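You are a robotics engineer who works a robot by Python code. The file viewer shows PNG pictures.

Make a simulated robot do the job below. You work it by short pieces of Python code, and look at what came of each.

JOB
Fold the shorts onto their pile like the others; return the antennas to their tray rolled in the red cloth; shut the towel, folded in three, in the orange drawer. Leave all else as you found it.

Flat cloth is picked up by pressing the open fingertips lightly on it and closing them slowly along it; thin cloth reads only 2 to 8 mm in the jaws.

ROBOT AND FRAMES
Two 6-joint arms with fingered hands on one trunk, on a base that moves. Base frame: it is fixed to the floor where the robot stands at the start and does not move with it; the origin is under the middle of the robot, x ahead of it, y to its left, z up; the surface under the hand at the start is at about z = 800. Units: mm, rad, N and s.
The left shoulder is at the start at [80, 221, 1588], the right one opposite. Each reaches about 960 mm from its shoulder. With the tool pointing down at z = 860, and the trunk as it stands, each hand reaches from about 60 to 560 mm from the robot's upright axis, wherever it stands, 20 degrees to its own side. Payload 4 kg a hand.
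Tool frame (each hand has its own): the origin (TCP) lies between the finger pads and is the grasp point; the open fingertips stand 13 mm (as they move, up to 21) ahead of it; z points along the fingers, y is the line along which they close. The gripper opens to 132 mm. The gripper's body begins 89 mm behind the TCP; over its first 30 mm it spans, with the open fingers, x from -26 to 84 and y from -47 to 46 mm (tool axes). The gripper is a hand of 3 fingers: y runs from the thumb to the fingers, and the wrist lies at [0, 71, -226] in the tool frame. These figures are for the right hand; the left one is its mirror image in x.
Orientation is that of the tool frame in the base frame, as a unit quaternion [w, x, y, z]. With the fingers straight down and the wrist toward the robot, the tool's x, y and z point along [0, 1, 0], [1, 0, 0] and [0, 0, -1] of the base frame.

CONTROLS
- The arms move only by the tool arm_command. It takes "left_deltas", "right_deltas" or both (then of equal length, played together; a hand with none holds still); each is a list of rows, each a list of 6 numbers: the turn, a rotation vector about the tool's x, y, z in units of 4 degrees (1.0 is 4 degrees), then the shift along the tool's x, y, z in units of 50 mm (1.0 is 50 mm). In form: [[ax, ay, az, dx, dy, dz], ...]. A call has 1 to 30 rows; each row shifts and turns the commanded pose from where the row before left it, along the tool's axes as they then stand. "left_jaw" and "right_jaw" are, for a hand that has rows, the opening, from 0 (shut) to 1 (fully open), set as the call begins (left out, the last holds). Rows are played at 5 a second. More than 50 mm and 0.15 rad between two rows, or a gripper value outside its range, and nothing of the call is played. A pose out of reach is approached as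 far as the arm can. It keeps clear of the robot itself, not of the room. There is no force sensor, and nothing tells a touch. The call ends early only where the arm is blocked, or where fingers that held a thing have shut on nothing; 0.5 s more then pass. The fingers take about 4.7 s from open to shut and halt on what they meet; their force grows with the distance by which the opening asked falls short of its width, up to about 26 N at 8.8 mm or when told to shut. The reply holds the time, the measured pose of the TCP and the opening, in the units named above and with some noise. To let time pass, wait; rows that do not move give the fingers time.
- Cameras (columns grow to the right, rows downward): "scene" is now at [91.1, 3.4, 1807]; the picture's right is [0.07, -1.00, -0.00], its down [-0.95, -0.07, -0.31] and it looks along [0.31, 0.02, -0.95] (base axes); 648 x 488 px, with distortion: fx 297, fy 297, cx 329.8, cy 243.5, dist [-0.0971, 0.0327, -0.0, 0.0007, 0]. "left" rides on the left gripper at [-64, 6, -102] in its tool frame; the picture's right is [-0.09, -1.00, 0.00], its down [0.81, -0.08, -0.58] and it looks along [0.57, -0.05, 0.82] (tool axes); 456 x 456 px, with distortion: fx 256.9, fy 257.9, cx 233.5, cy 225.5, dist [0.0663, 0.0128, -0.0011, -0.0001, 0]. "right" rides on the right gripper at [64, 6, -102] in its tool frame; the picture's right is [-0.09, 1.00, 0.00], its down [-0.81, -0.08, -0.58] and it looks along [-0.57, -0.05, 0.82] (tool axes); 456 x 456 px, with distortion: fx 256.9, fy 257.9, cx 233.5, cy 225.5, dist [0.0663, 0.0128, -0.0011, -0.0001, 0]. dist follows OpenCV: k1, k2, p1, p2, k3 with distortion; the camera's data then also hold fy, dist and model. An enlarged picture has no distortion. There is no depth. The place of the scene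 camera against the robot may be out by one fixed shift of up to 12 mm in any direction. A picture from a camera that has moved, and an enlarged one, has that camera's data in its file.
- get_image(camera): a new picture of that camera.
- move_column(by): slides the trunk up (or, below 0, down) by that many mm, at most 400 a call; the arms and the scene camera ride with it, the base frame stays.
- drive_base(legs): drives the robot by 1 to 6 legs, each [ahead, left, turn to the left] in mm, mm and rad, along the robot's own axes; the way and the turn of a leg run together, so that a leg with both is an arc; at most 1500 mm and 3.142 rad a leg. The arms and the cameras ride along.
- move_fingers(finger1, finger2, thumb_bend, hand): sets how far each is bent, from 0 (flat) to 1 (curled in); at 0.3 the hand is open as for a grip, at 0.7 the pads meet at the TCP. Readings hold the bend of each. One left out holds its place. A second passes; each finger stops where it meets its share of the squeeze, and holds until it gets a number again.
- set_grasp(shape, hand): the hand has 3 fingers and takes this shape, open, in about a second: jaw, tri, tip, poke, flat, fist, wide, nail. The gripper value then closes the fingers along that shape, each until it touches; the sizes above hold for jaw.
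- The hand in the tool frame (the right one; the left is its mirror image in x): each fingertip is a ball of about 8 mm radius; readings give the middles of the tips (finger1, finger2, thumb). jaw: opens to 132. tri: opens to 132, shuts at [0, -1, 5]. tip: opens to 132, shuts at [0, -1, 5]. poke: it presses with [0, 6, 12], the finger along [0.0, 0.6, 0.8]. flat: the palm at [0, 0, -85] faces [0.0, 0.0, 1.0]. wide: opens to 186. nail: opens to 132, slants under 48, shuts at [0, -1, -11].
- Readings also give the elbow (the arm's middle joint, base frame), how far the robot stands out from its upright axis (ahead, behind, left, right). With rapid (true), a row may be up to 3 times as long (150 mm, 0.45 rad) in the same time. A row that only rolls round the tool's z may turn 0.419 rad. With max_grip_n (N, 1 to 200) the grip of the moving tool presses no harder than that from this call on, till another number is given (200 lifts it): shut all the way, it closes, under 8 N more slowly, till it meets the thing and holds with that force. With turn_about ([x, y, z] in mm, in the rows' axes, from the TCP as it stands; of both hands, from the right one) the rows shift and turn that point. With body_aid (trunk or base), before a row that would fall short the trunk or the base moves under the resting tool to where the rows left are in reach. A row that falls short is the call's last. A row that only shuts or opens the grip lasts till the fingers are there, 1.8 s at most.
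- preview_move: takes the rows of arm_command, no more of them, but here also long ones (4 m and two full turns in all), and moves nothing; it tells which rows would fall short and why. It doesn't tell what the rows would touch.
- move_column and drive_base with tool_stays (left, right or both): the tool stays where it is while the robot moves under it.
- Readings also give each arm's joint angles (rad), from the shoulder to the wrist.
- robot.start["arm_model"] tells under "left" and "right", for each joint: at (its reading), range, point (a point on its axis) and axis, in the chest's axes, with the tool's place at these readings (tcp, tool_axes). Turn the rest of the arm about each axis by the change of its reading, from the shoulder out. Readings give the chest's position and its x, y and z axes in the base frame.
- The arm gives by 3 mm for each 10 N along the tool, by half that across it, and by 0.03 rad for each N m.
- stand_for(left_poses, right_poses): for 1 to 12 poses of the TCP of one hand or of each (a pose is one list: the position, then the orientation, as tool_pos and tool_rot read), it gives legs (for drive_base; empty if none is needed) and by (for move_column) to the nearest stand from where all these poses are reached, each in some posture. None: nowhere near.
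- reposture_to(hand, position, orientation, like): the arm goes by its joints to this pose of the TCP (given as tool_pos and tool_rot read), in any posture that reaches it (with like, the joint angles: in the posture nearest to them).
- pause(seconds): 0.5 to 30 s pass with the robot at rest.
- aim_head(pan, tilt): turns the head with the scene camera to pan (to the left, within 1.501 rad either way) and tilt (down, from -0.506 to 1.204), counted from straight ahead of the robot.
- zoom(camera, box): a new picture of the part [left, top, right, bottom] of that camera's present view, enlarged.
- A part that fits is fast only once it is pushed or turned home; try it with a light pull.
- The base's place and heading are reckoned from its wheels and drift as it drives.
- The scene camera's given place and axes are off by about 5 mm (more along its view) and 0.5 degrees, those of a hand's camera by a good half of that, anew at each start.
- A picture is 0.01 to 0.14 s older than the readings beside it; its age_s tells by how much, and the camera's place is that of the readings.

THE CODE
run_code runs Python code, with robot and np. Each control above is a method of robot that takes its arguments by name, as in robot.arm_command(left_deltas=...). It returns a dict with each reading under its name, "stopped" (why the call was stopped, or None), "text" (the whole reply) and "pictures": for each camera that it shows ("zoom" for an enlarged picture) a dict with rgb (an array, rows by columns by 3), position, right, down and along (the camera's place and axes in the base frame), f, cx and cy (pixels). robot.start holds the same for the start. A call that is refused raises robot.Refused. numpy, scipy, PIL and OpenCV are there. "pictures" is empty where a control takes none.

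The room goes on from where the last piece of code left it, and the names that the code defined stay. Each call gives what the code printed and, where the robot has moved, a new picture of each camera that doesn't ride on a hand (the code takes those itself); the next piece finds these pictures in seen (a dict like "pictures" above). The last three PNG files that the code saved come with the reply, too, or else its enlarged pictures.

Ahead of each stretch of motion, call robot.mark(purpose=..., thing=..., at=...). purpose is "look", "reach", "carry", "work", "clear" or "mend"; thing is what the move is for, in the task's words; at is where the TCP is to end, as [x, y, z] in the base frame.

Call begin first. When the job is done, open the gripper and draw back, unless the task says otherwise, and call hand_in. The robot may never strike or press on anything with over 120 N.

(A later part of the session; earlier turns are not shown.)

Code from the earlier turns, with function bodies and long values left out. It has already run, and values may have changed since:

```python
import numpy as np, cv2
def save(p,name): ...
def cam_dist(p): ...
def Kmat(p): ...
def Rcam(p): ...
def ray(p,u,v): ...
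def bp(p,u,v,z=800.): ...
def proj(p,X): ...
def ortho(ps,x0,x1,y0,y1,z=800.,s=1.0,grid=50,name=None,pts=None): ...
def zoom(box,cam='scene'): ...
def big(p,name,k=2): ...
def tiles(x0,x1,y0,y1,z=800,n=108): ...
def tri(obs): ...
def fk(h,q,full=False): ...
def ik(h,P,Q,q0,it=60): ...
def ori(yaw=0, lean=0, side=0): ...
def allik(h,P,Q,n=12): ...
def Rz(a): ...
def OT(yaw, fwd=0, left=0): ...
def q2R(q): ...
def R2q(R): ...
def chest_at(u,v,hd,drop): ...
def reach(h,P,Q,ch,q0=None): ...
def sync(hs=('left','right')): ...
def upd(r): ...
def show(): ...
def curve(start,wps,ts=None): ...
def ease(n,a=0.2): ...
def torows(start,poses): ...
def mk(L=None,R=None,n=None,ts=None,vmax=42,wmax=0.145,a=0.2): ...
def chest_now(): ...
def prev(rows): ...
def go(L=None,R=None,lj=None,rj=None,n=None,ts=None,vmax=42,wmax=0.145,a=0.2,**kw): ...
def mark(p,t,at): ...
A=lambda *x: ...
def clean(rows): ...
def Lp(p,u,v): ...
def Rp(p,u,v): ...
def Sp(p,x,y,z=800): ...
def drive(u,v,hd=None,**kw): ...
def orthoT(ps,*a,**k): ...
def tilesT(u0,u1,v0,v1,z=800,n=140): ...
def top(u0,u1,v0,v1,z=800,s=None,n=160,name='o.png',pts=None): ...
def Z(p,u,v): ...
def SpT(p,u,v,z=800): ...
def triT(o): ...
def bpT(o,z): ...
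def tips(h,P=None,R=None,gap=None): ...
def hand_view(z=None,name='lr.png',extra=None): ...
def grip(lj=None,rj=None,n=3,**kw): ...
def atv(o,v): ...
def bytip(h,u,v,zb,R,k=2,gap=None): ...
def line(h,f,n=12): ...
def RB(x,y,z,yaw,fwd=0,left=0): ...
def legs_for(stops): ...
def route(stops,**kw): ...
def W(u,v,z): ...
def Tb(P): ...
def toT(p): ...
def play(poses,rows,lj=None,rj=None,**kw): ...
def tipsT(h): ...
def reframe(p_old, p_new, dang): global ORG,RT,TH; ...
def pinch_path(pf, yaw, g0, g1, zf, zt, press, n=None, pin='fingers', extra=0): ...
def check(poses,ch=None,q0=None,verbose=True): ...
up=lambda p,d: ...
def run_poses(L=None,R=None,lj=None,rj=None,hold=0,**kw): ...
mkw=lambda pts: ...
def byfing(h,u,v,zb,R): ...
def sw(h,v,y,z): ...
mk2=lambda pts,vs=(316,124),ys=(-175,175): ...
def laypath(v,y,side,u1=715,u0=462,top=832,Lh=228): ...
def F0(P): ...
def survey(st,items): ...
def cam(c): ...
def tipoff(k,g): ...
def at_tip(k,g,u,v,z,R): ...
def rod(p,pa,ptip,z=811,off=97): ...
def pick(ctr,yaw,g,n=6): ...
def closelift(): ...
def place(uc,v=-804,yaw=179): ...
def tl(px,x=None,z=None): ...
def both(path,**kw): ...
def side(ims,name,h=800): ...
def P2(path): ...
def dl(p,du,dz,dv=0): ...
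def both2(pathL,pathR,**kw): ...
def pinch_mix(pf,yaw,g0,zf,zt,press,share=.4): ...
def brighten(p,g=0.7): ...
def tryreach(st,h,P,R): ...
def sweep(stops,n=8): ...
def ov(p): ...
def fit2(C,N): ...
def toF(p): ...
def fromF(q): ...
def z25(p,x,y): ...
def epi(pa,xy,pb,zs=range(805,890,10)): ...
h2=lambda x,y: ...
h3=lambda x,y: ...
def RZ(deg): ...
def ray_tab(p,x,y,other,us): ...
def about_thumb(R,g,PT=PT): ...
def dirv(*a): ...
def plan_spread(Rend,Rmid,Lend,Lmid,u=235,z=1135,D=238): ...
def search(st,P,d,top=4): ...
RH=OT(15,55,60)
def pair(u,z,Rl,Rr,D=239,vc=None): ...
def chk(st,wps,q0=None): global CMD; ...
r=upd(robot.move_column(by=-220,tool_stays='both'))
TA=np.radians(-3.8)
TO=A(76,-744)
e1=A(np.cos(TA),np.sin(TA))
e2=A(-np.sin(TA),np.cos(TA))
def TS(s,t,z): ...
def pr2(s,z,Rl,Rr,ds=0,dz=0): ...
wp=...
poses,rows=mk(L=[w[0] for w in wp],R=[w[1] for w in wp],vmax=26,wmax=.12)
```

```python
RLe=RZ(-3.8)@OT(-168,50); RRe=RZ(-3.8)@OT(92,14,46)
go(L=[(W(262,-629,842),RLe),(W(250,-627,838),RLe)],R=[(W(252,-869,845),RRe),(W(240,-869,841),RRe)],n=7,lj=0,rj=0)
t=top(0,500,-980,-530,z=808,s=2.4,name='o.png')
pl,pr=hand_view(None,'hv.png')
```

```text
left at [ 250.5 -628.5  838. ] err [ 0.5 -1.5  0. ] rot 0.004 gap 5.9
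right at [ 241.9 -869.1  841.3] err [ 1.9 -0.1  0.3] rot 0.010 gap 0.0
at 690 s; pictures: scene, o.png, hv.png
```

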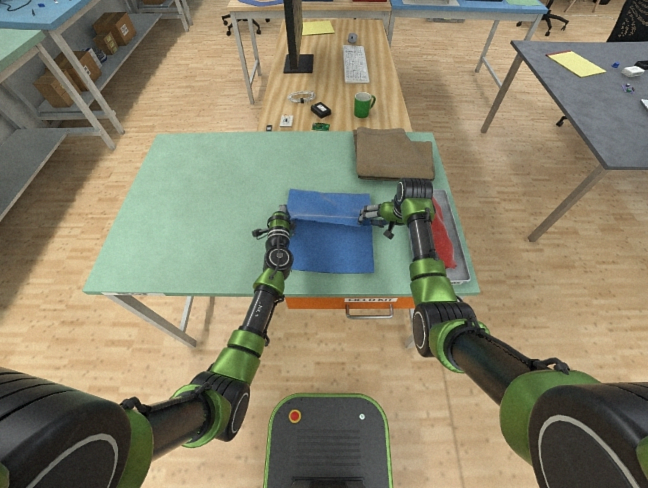

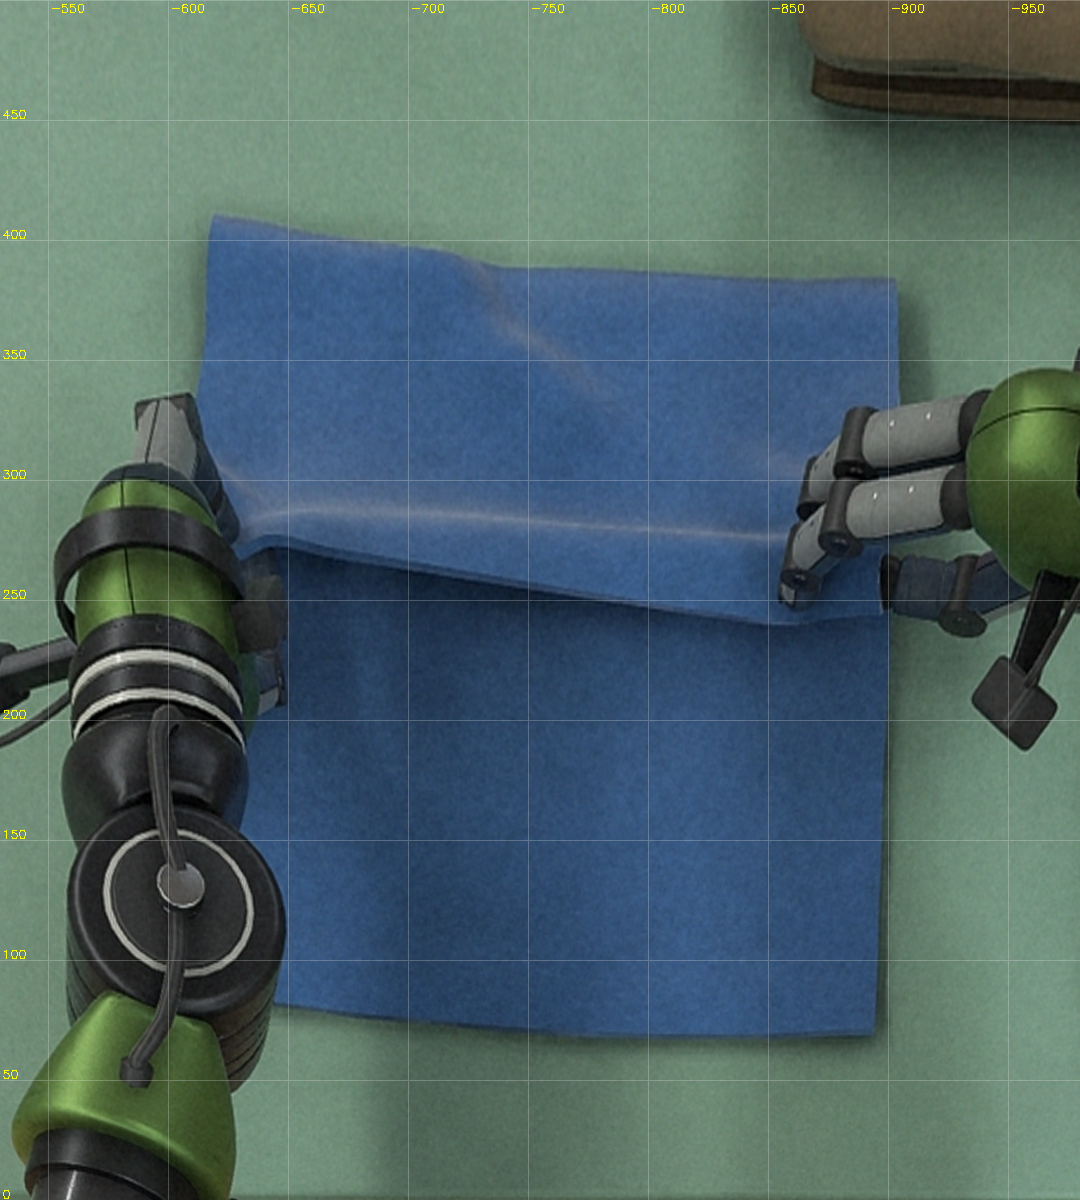

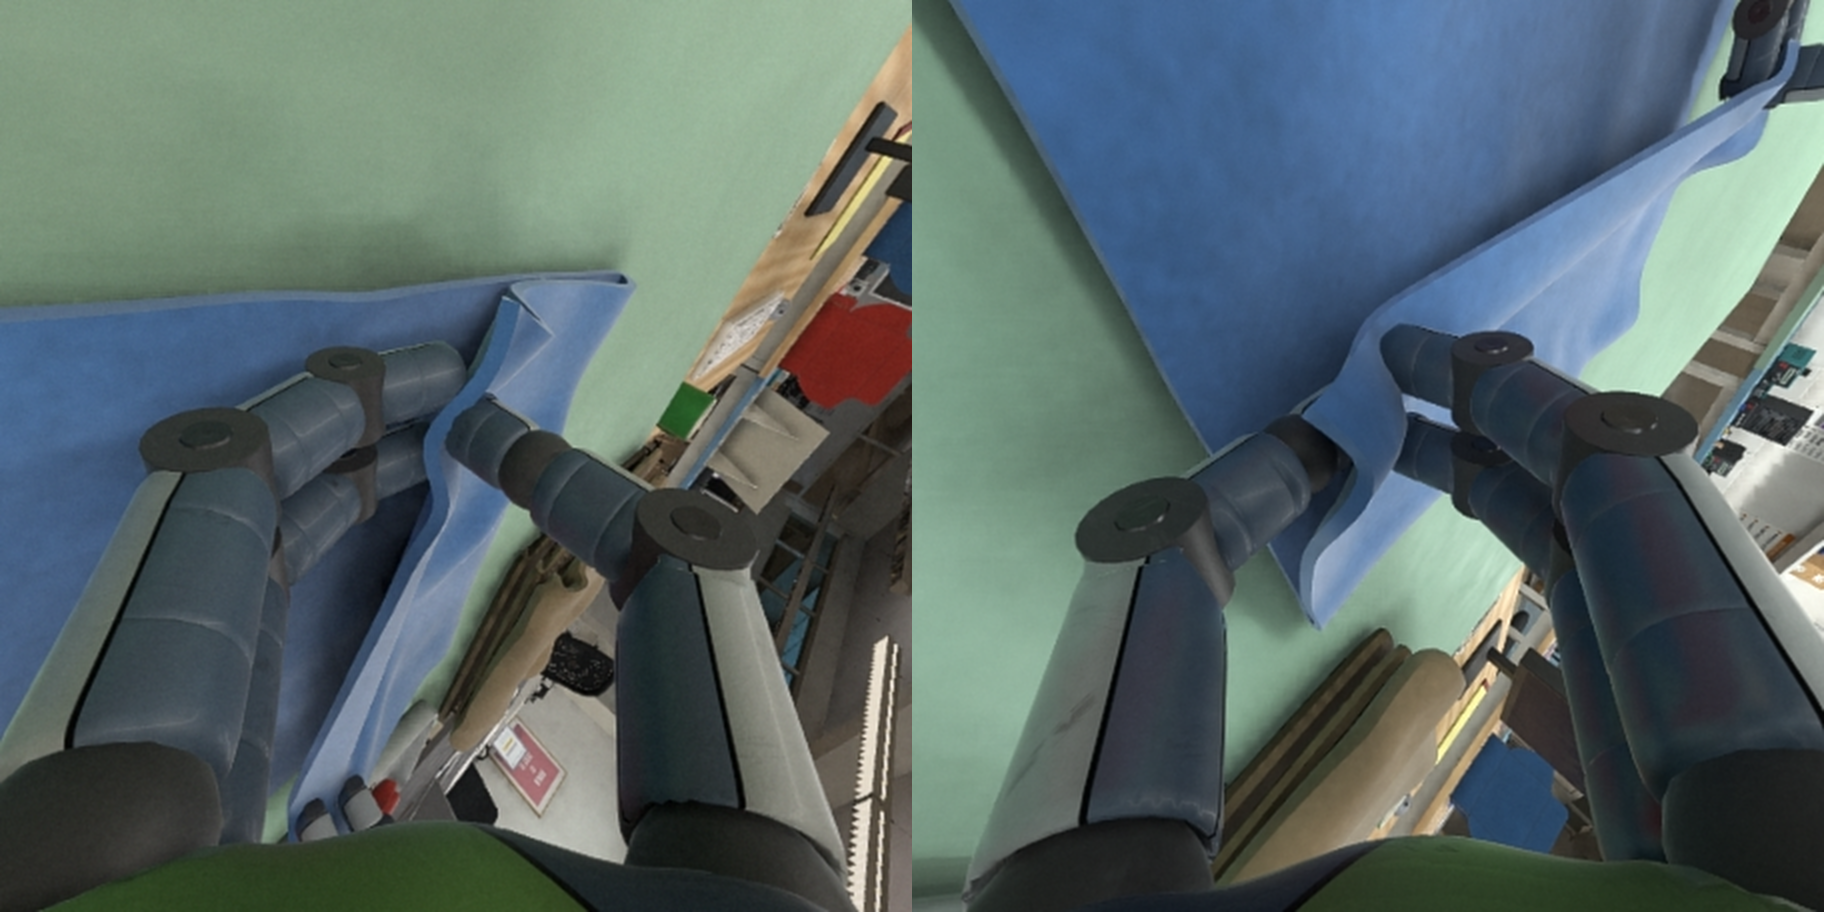

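```python
mark('clear','towel: first fold',W(200,-910,860))
go(R=[(W(240,-871,844),RRe)],n=2,rj=20)
go(R=[(W(224,-888,845),RRe),(W(200,-915,856),RRe)],n=5,rj=24)
grip(lj=20,n=1)
mark('reach','towel: near corners',W(100,-745,890))
poses,rows=mk(L=[(W(218,-624,842),RLe),(W(175,-600,880),OT(-170,35)),(W(130,-575,915),OT(-170,10))],R=[(W(185,-925,880),OT(105,12,36)),(W(160,-925,905),OT(135,6,18)),(W(130,-915,915),OT(165,0,0))])
check(poses); play(poses,rows,lj=50,rj=50)
t=top(0,500,-980,-530,z=808,s=2.4,name='o.png')
pl,pr=hand_view(None,'hv.png')
```

```text
right at [ 241.5 -872.4  843.8] err [ 1.5 -1.4 -0.2] rot 0.009 gap 21.8
right at [ 201.3 -916.3  856.2] err [ 1.3 -1.3  0.2] rot 0.009 gap 24.6
left n 14 maxerr 0.1 bad [] margins [1.64 1.1  0.59 1.07 0.79 0.16] step 0.40 min|j6| 0.30 joint-table 131 end [-0.12  0.09  0.    1.98 -0.22 -1.22 -2.85]
right n 14 maxerr 0.1 bad [] margins [1.67 1.37 0.71 2.57 0.43 0.26] step 0.12 min|j6| 1.43 joint-table 264 end [-0.19  0.22  0.    1.86 -0.29 -1.43 -2.74]
arm-arm 312
left at [ 129.8 -575.5  914.7] err [-0.2 -0.5 -0.3] rot 0.005 gap 50.4
right at [ 130.5 -915.   915.1] err [0.5 0.  0.1] rot 0.005 gap 49.8
at 698 s; pictures: scene, o.png, hv.png
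```

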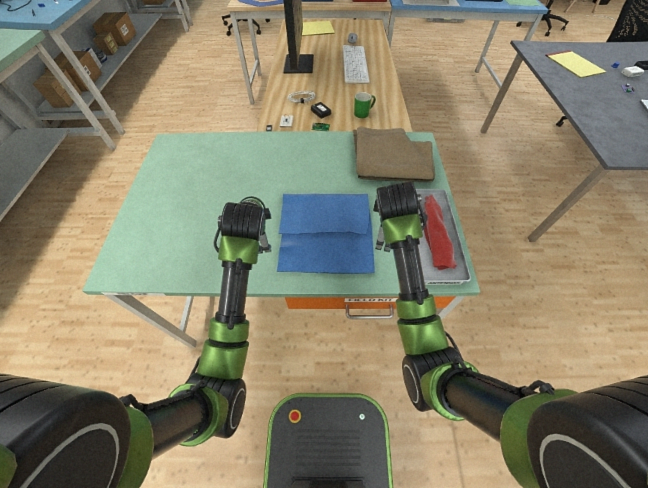

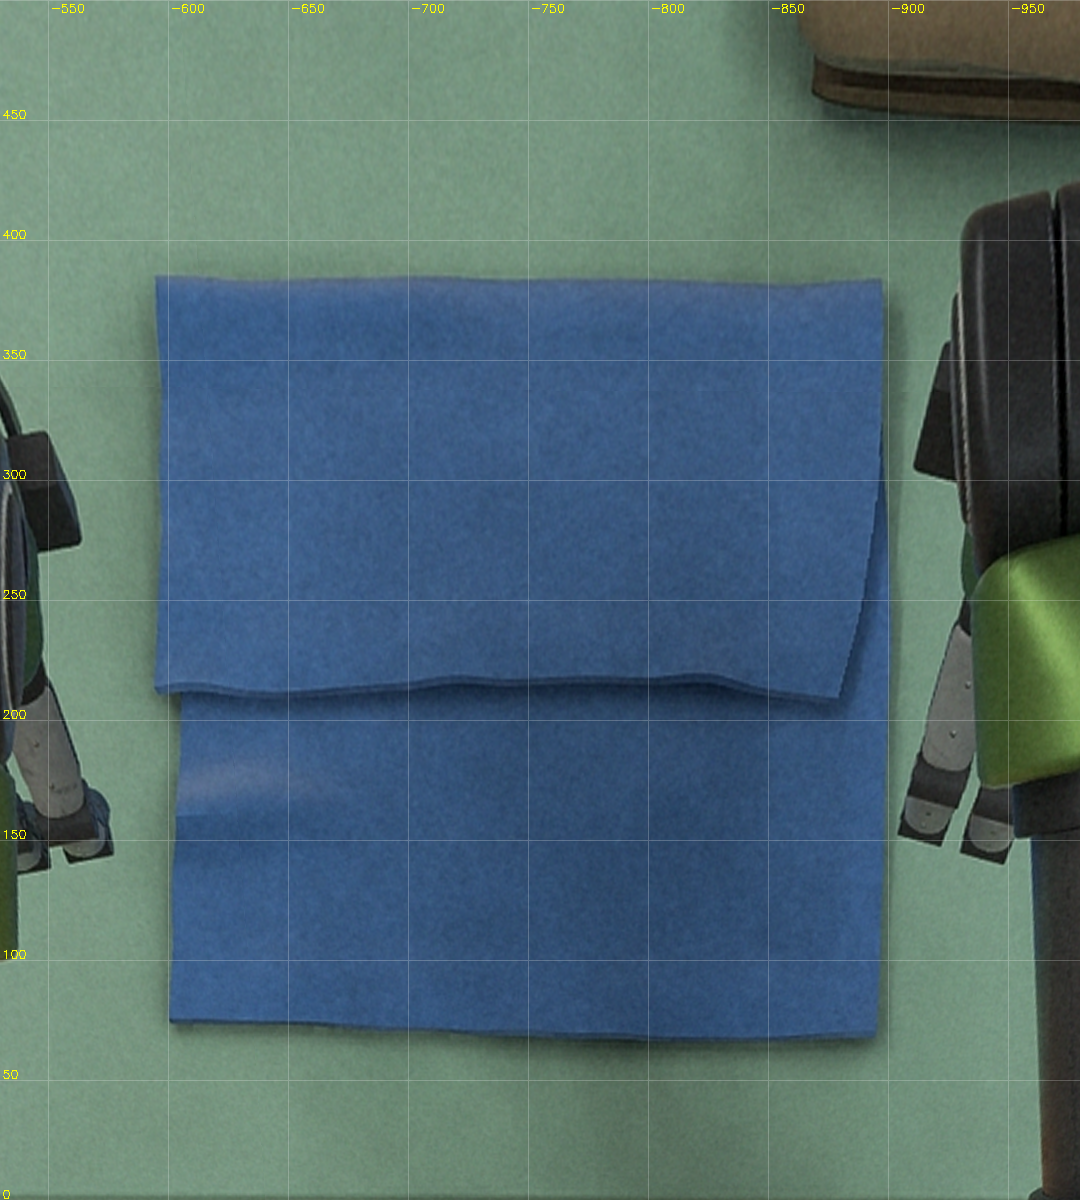

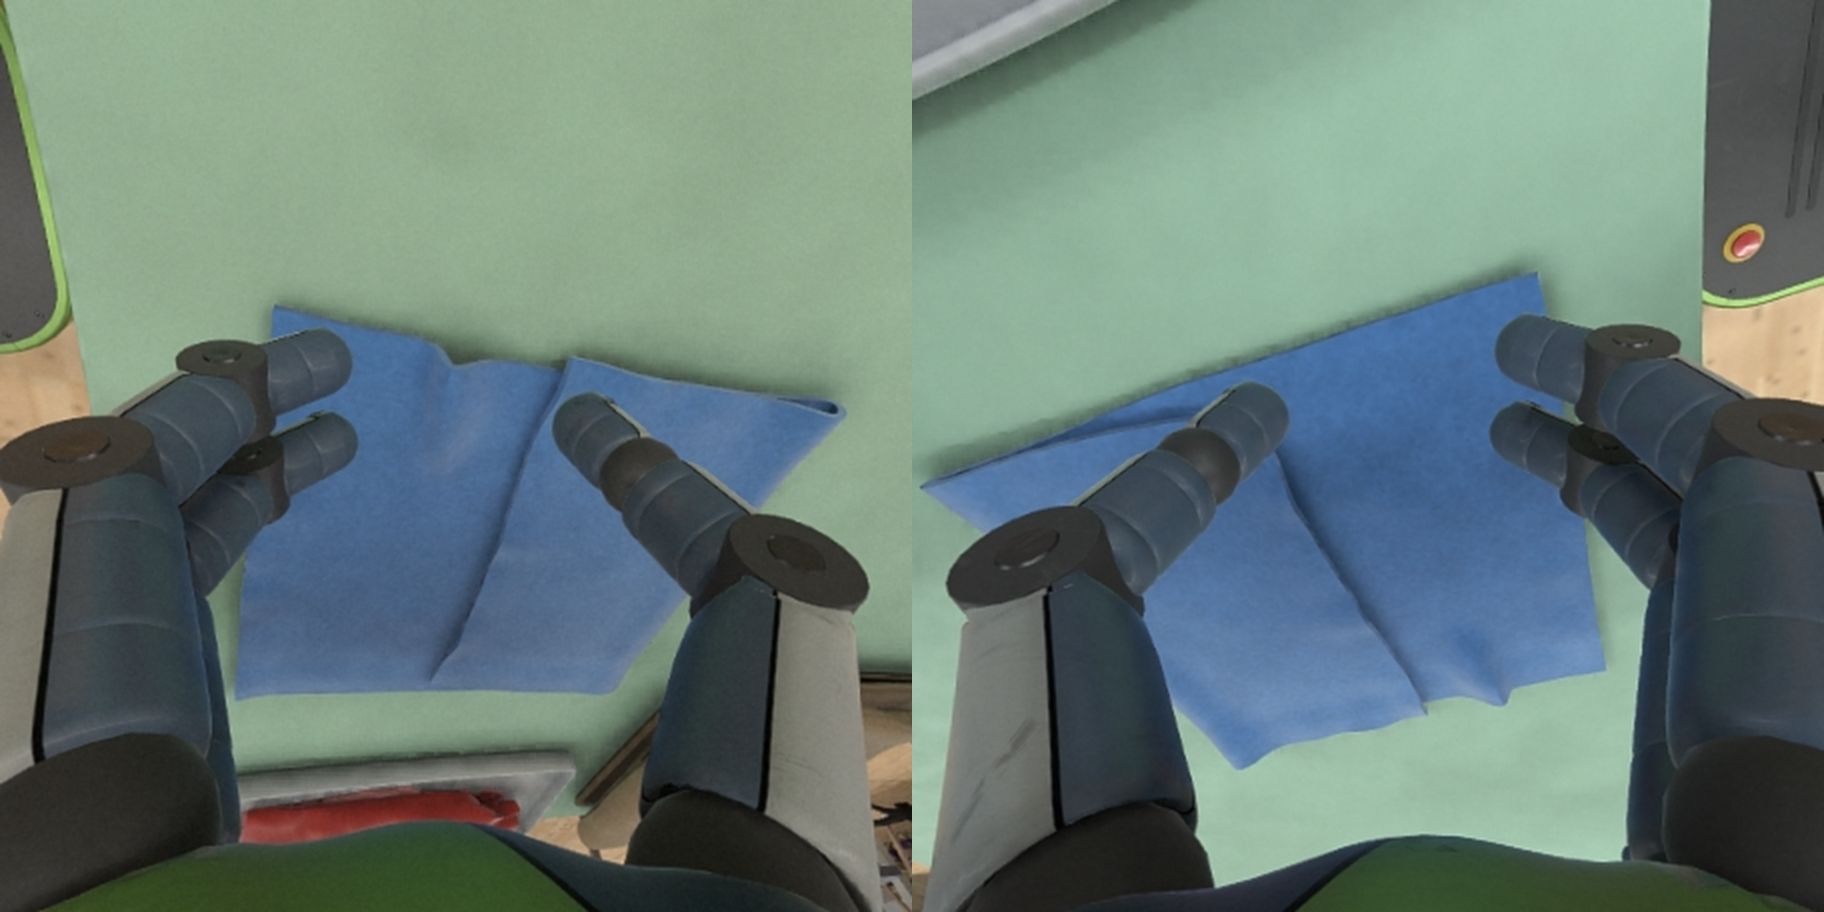

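```python
print('corners',bpT(Lp(pl,274,305),804),bpT(Rp(pr,1538,272),804),'edge',[bpT(Lp(pl,x,y),804)[:2] for x,y in[(268,380),(245,530)]],[bpT(Rp(pr,x,y),804)[:2] for x,y in[(1545,315),(1590,530)]])
print('fold',bpT(Lp(pl,845,410),808),bpT(Rp(pr,920,487),808),'hem',bpT(Lp(pl,570,357),809))
for ub in (-443,-380,-340):
  survey((ub,-757,0,220),[('pinch','left',W(85,-628,815),OT(-176)),('pinch','right',W(80,-868,815),OT(178)),('end','left',W(352,-628,838),OT(-172,-20)),('end','right',W(352,-868,838),OT(172,-20)),('end','left',W(385,-628,830),OT(-172,-30))])
```

```text
corners [  79.4 -602.1  804. ] [  73.3 -894.4  804. ] edge [array([  78.6, -636.4]), array([  72.1, -728.9])] [array([  73.6, -875.6]), array([  72.2, -742.3])]
fold [ 376.  -601.1  808. ] [ 386.4 -895.9  808. ] hem [ 207.9 -597.9  809. ]
(-443, -757, 0, 220)
  pinch      left  err 0 minmargin 0.20 (j6) [-0.25  0.02  0.    1.8  -0.22 -1.16 -2.81] wrist [ 451.  127. -327.]
  pinch      right err 0 minmargin 0.22 (j6) [-0.3   0.02  0.    1.8  -0.23 -1.16 -2.78] wrist [ 445. -105. -327.]
  end        left  err 67 minmargin 0.00 (j3) [-0.14  1.17  0.    0.03 -0.15 -0.87 -2.81] wrist [ 736.  131. -269.]
  end        right err 71 minmargin 0.00 (j3) [-0.17  1.17  0.    0.03 -0.16 -0.87 -2.78] wrist [ 733. -109. -268.]
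  end        left  err 136 minmargin 0.00 (j3) [-0.12  1.19  0.    0.03 -0.1  -1.03 -2.87] wrist [ 742.  139. -257.]
(-380, -757, 0, 220)
  pinch      left  err 0 minmargin 0.24 (j6) [-0.29 -0.14  0.    1.97 -0.25 -1.17 -2.76] wrist [ 388.  127. -327.]
  pinch      right err 0 minmargin 0.27 (j6) [-0.36 -0.14  0.    1.96 -0.27 -1.18 -2.73] wrist [ 382. -105. -327.]
  end        left  err 11 minmargin 0.12 (j3) [-0.15  1.08  0.    0.15 -0.17 -0.91 -2.79] wrist [ 729.  124. -290.]
  end        right err 15 minmargin 0.01 (j3) [-0.18  1.13  0.    0.04 -0.19 -0.86 -2.74] wrist [ 723. -101. -288.]
  end        left  err 81 minmargin 0.00 (j3) [-0.13  1.16  0.    0.03 -0.11 -1.02 -2.85] wrist [ 733.  133. -276.]
(-340, -757, 0, 220)
  pinch      left  err 0 minmargin 0.29 (j6) [-0.34 -0.25  0.    2.06 -0.28 -1.17 -2.71] wrist [ 348.  127. -327.]
  pinch      right err 0 minmargin 0.33 (j6) [-0.41 -0.24  0.    2.05 -0.3  -1.18 -2.68] wrist [ 342. -105. -327.]
  end        left  err 0 minmargin 0.17 (j6) [-0.16  0.77  0.    0.77 -0.15 -1.21 -2.83] wrist [ 696.  122. -293.]
  end        right err 0 minmargin 0.21 (j6) [-0.19  0.79  0.    0.73 -0.16 -1.2  -2.79] wrist [ 696.  -98. -293.]
  end        left  err 47 minmargin 0.00 (j3) [-0.14  1.14  0.    0.03 -0.12 -1.01 -2.83] wrist [ 727.  128. -288.]
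at 698 s; pictures: none, as the robot has not moved
```

```python
mark('reach','towel: near corners',W(100,-745,816))
drive(-350,-757,0); show()
PLp=pinch_path((128,-630),-177,45,0,801.4,805,2.5,pin='thumb'); PRp=pinch_path((123,-866),179,45,0,801.4,805,2.5,pin='thumb')
poses,rows=mk(L=[up(PLp[0],55)],R=[up(PRp[0],55)],vmax=32); check(poses); play(poses,rows,lj=45,rj=45,max_grip_n=200)
pl,pr=hand_view(803,'hv.png')
print(tipsT('left'),tipsT('right'))
```

```text
left T [ 220.  -571.8  915.1] y [-0.97 -0.19 -0.17] z [ 0.18  0.   -0.98] gap 50.4 q [-0.13  0.08  0.    1.99 -0.23 -1.22 -2.84] tips [[-12.0, 32.4, 4.6], [12.3, 33.7, 5.4], [-0.3, -34.3, 3.8]]
right T [ 223.8 -911.2  915.2] y [-0.97  0.25 -0.  ] z [ 0. -0. -1.] gap 49.8 q [-0.2   0.21  0.    1.86 -0.3  -1.44 -2.74] tips [[12.5, 32.5, 4.5], [-12.0, 33.0, 6.4], [0.1, -33.4, 4.3]]
base T [-355. -760.] hd 0.4 chest z 1367.0 t 699.6 stopped None
left n 6 maxerr 0.0 bad [] margins [1.54 0.99 0.43 2.6  0.73 0.17] step 0.05 min|j6| 1.23 joint-table 291 end [-0.33 -0.16  0.    2.13 -0.26 -1.28 -2.78]
right n 6 maxerr 0.0 bad [] margins [1.49 0.99 0.43 2.57 0.59 0.23] step 0.08 min|j6| 1.29 joint-table 268 end [-0.38 -0.16  0.    2.13 -0.28 -1.29 -2.76]
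arm-arm 228
left at [  97.4 -631.3  867.6] err [ 1.   0.3 -0.6] rot 0.002 gap 44.5
right at [  92.3 -865.8  867.5] err [ 0.9 -0.3 -0.7] rot 0.006 gap 44.8
[[  66.5 -620.7  861. ]
 [  68.4 -645.1  861.3]
 [ 128.5 -629.3  865. ]] [[  62.7 -876.2  860.7]
 [  61.8 -853.3  861.8]
 [ 123.8 -866.   864.8]]
at 701 s; pictures: scene, hv.png
```

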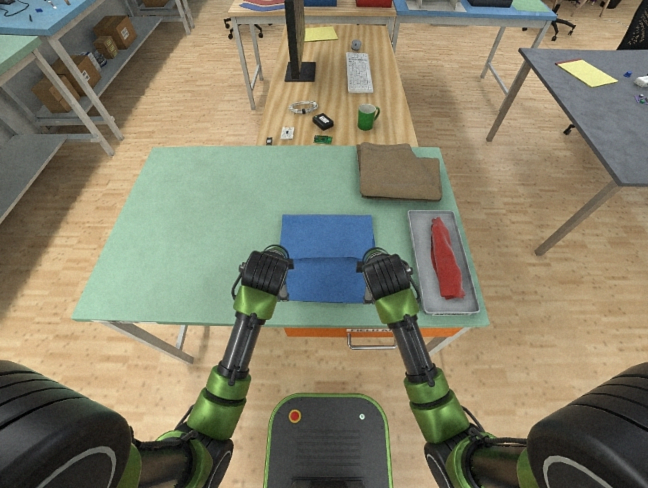

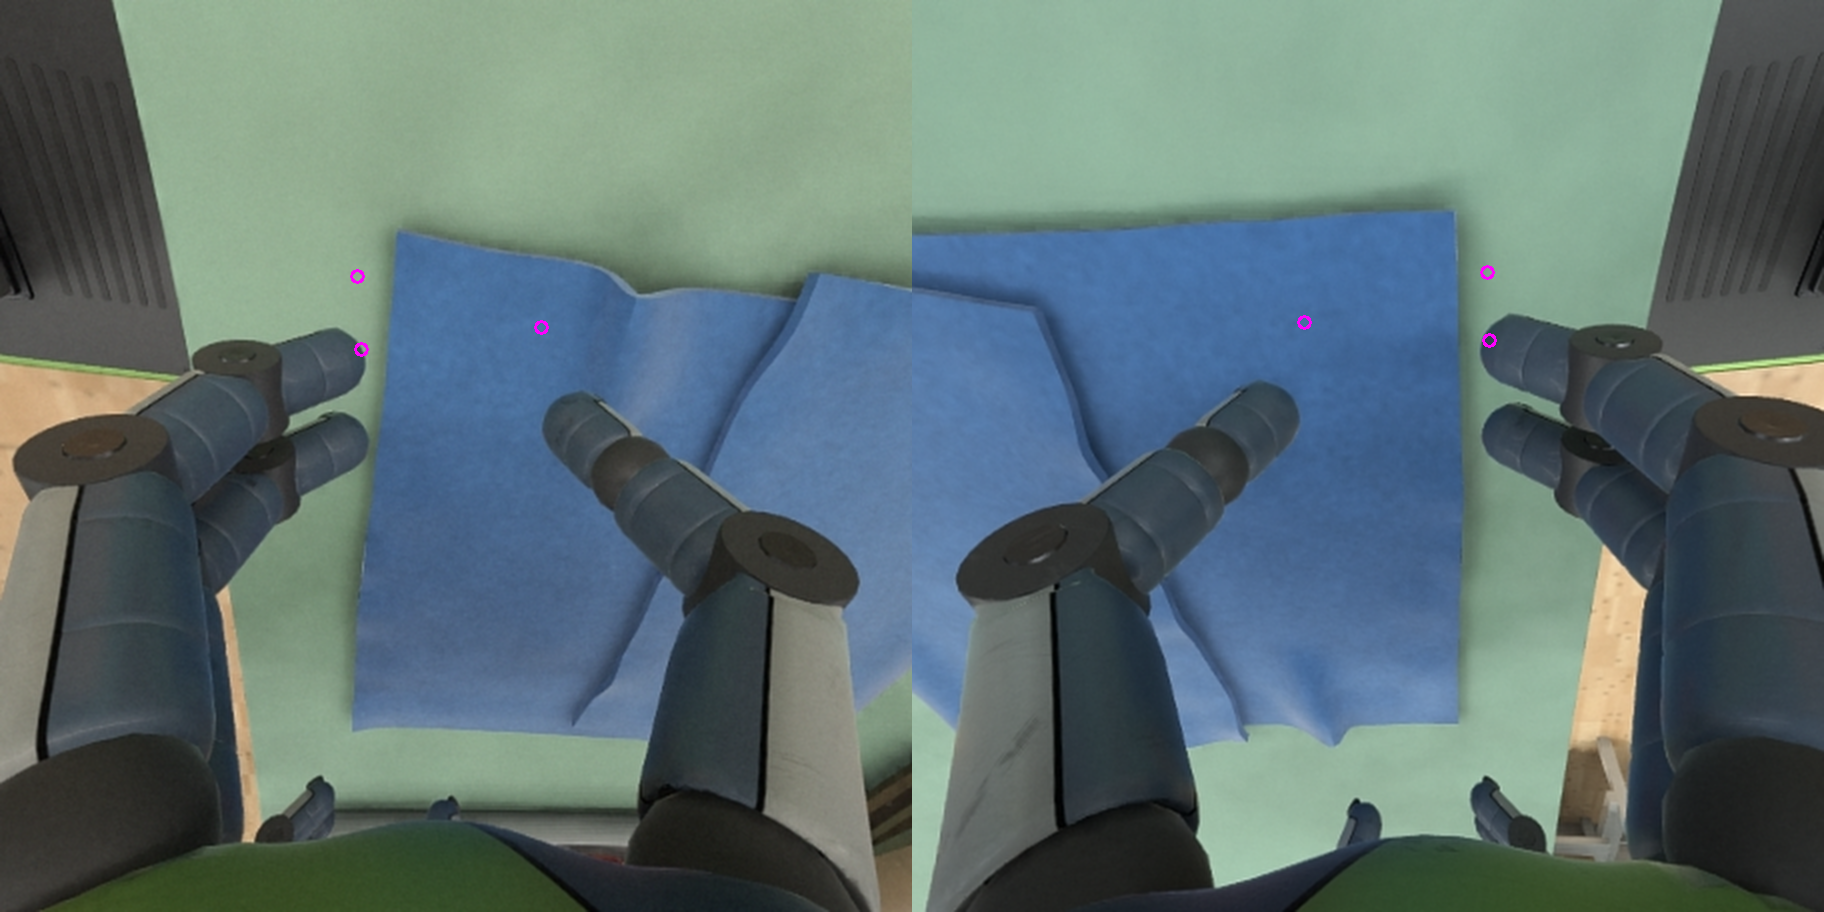

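```python
print(bpT(Lp(pl,398,231),804),bpT(Rp(pr,1455,211),804))
go(L=[PLp[0]],R=[PRp[0]],n=6,lj=45,rj=45)
run_poses(L=PLp[1:],R=PRp[1:],lj=0,rj=0,hold=3); show()
pl,pr=hand_view(None,'hv.png')
```

```text
[  78.4 -605.4  804. ] [  72.4 -895.   804. ]
left at [  96.7 -631.2  815.6] err [0.3 0.5 2.4] rot 0.002 gap 44.8
right at [  91.5 -865.4  815.3] err [0.1 0.  2.1] rot 0.005 gap 45.6
left at [ 119.1 -631.1  814.1] err [ 0.6 -0.6  1. ] rot 0.002 gap 0.8
right at [ 113.8 -865.1  815.5] err [0.3 0.8 2.4] rot 0.007 gap 2.5
left T [ 119.1 -631.1  814.1] y [-0.99 -0.05 -0.15] z [ 0.15  0.01 -0.99] gap 0.8 q [-0.34 -0.2   0.    1.98 -0.34 -1.   -2.69] tips [[-11.6, 4.1, 4.7], [12.3, 5.3, 4.8], [-0.2, -9.6, 3.5]]
right T [ 113.8 -865.1  815.5] y [-0.99  0.01 -0.15] z [ 0.15  0.   -0.99] gap 2.5 q [-0.38 -0.2   0.    1.99 -0.35 -1.   -2.67] tips [[12.0, 11.3, 4.8], [-11.4, 6.6, 5.9], [-0.2, -11.7, 4.6]]
base T [-355. -760.] hd 0.4 chest z 1366.9 t 706.1 stopped None
at 706 s; pictures: scene, hv.png
```

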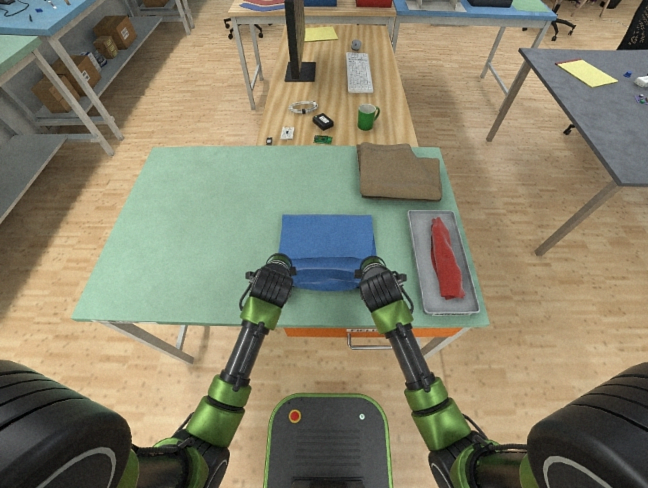

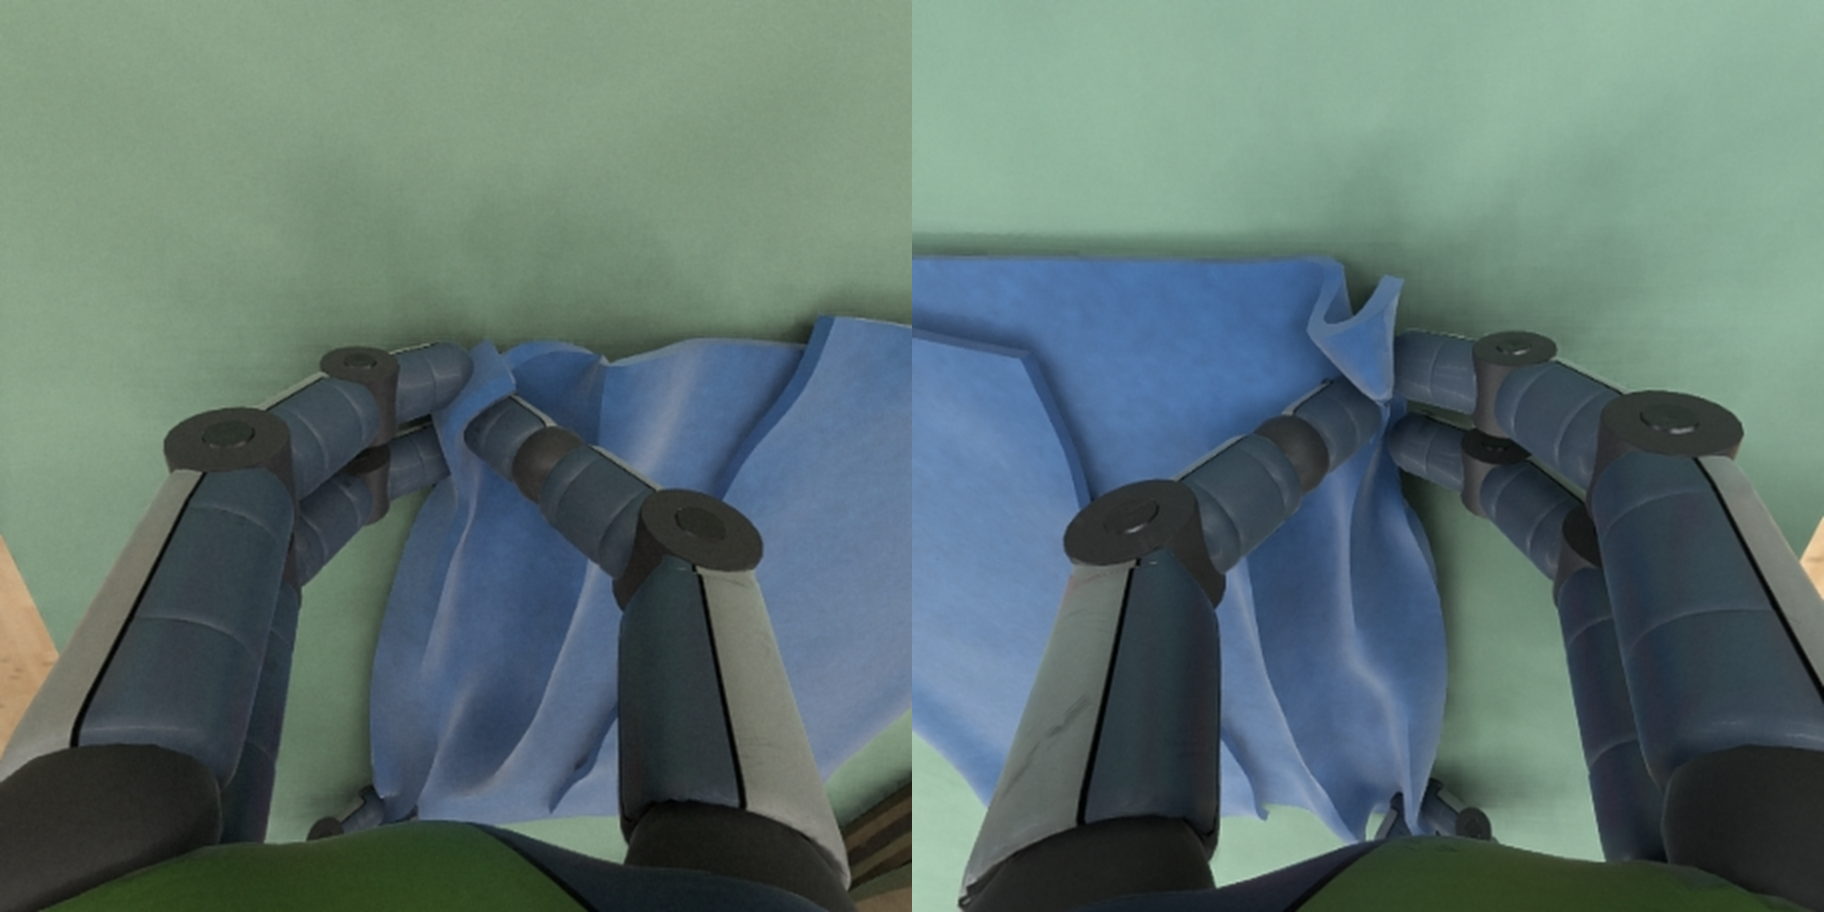

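```python
mark('work','towel: fold the near third over',W(335,-748,835))
def pr3(u,z,fwd,vl=-629,vr=-868,du=0): return (W(u+du,vl,z),OT(-176,fwd)),(W(u,vr,z),OT(177,fwd))
wp=[pr3(122,840,8,-630,-866,4),pr3(155,885,4,-629,-867,4),pr3(220,912,-2,du=4)]
poses,rows=mk(L=[w[0] for w in wp],R=[w[1] for w in wp],vmax=22); check(poses); play(poses,rows,lj=0,rj=0); show()
pl,pr=hand_view(None,'hv.png')
s=cam('scene'); c=proj(s,np.array([W(230,-748,850)]))[0]
z1=zoom([c[0]-80,c[1]-60,c[0]+80,c[1]+60]); big(z1,'z.png',2)
```

```text
left n 9 maxerr 0.1 bad [] margins [1.54 0.96 0.53 2.53 0.59 0.11] step 0.08 min|j6| 1.02 joint-table 234 end [-0.22  0.25  0.    1.81 -0.18 -1.42 -2.89]
right n 9 maxerr 0.1 bad [] margins [1.49 0.96 0.53 2.51 0.58 0.14] step 0.08 min|j6| 1.03 joint-table 234 end [-0.26  0.24  0.    1.82 -0.19 -1.42 -2.86]
arm-arm 227
left at [ 224.9 -629.2  912.6] err [ 0.9 -0.2  0.6] rot 0.008 gap 0.3
right at [ 220.8 -867.3  912.5] err [0.8 0.7 0.5] rot 0.005 gap 3.4
left T [ 224.9 -629.2  912.6] y [-1.   -0.06  0.03] z [-0.03 -0.   -1.  ] gap 0.3 q [-0.22  0.24  0.    1.83 -0.17 -1.42 -2.89] tips [[-11.6, 4.1, 4.7], [12.0, 6.9, 3.9], [-0.1, -9.8, 2.1]]
right T [ 220.8 -867.3  912.5] y [-1.    0.05  0.04] z [-0.04 -0.   -1.  ] gap 3.4 q [-0.26  0.24  0.    1.83 -0.2  -1.43 -2.87] tips [[11.4, 6.4, 3.3], [-11.9, 5.5, 5.1], [0.8, -10.6, 3.4]]
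base T [-355. -760.] hd 0.4 chest z 1367.0 t 708.8 stopped None
at 709 s; pictures: scene, hv.png, z.png
```

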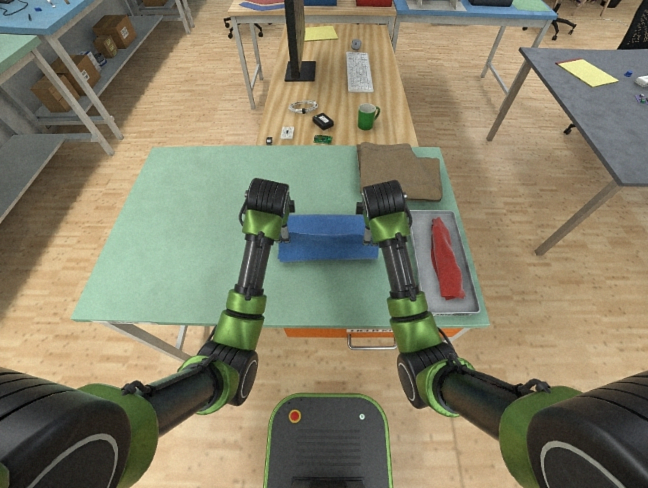

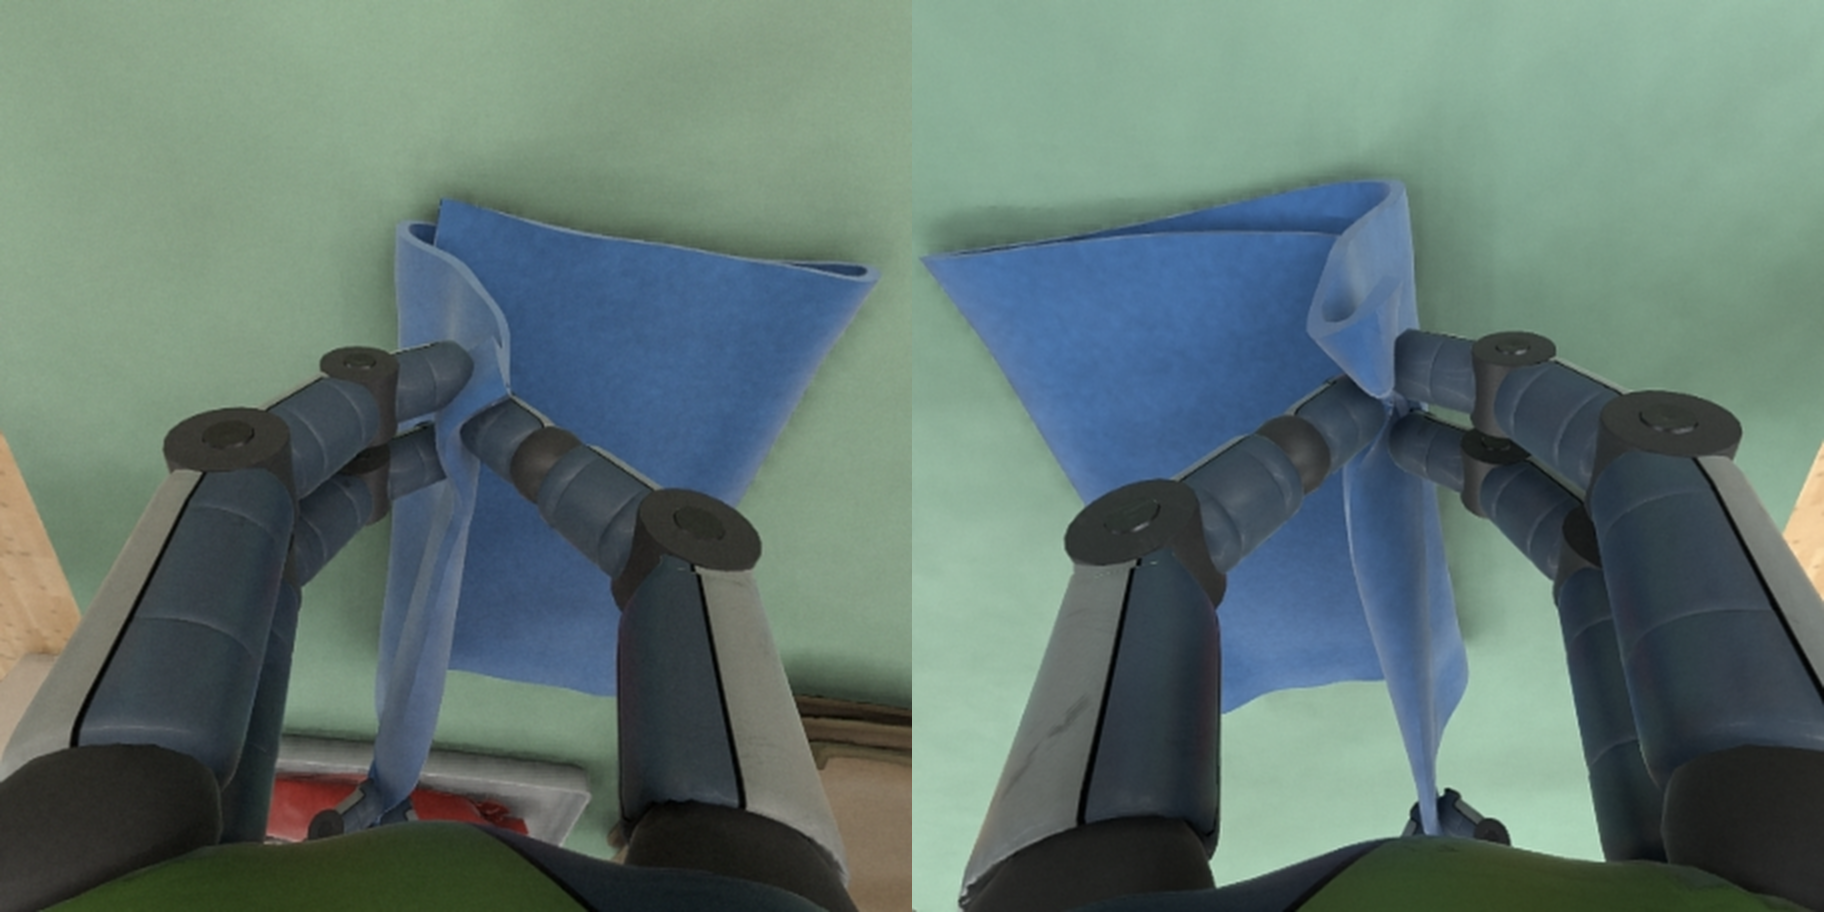

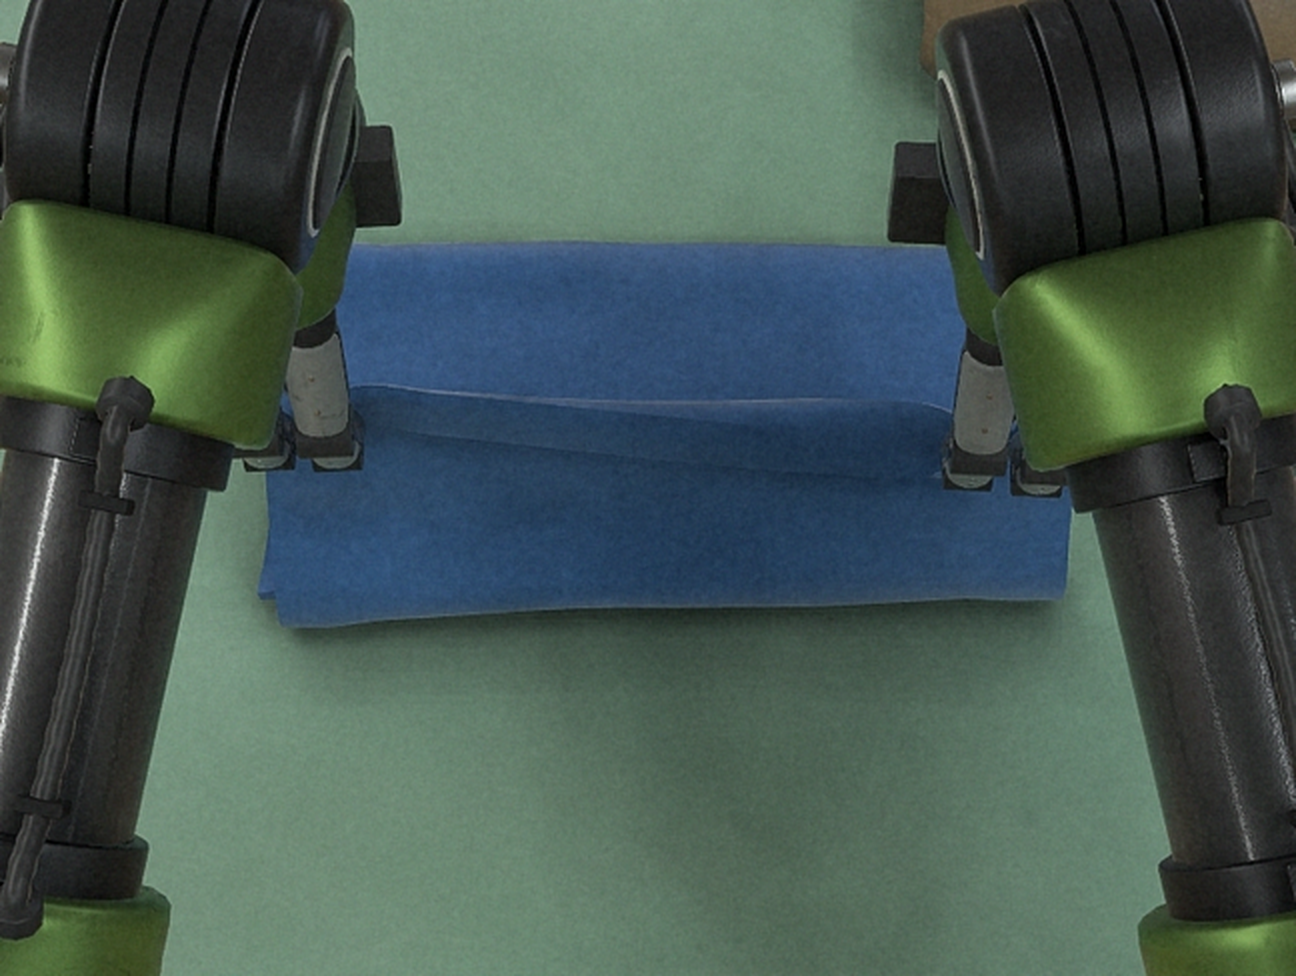

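```python
wp=[pr3(280,888,-8,du=12),pr3(322,846,-14,du=20),pr3(328,836,-15,du=22)]
poses,rows=mk(L=[w[0] for w in wp],R=[w[1] for w in wp],vmax=20); check(poses); play(poses,rows,lj=0,rj=0); show()
pl,pr=hand_view(None,'hv.png')
t=top(100,480,-960,-540,z=812,s=2.6,name='o.png')
```

```text
left n 9 maxerr 0.0 bad [] margins [1.65 1.42 0.78 2.69 0.59 0.1 ] step 0.17 min|j6| 1.13 joint-table 255 end [-0.16  0.74  0.    0.82 -0.12 -1.13 -2.89]
right n 9 maxerr 0.0 bad [] margins [1.62 1.41 0.78 2.67 0.58 0.12] step 0.13 min|j6| 1.20 joint-table 254 end [-0.19  0.65  0.    0.97 -0.12 -1.2  -2.88]
arm-arm 230
left at [ 351.7 -630.2  836.6] err [ 1.7 -1.2  0.6] rot 0.006 gap 0.6
right at [ 328.8 -867.   836.7] err [0.8 1.  0.7] rot 0.005 gap 3.6
left T [ 351.7 -630.2  836.6] y [-0.96 -0.07  0.26] z [-0.26  0.   -0.96] gap 0.6 q [-0.16  0.73  0.    0.84 -0.12 -1.15 -2.9 ] tips [[-11.6, 4.1, 4.7], [12.0, 6.9, 3.9], [-0.1, -9.8, 2.1]]
right T [ 328.8 -867.   836.7] y [-0.96  0.05  0.26] z [-0.26  0.   -0.97] gap 3.6 q [-0.19  0.64  0.    1.   -0.12 -1.22 -2.88] tips [[11.4, 6.4, 3.3], [-11.9, 5.5, 5.1], [0.8, -10.6, 3.4]]
base T [-355. -760.] hd 0.4 chest z 1367.0 t 711.3 stopped None
at 711 s; pictures: scene, hv.png, o.png
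```

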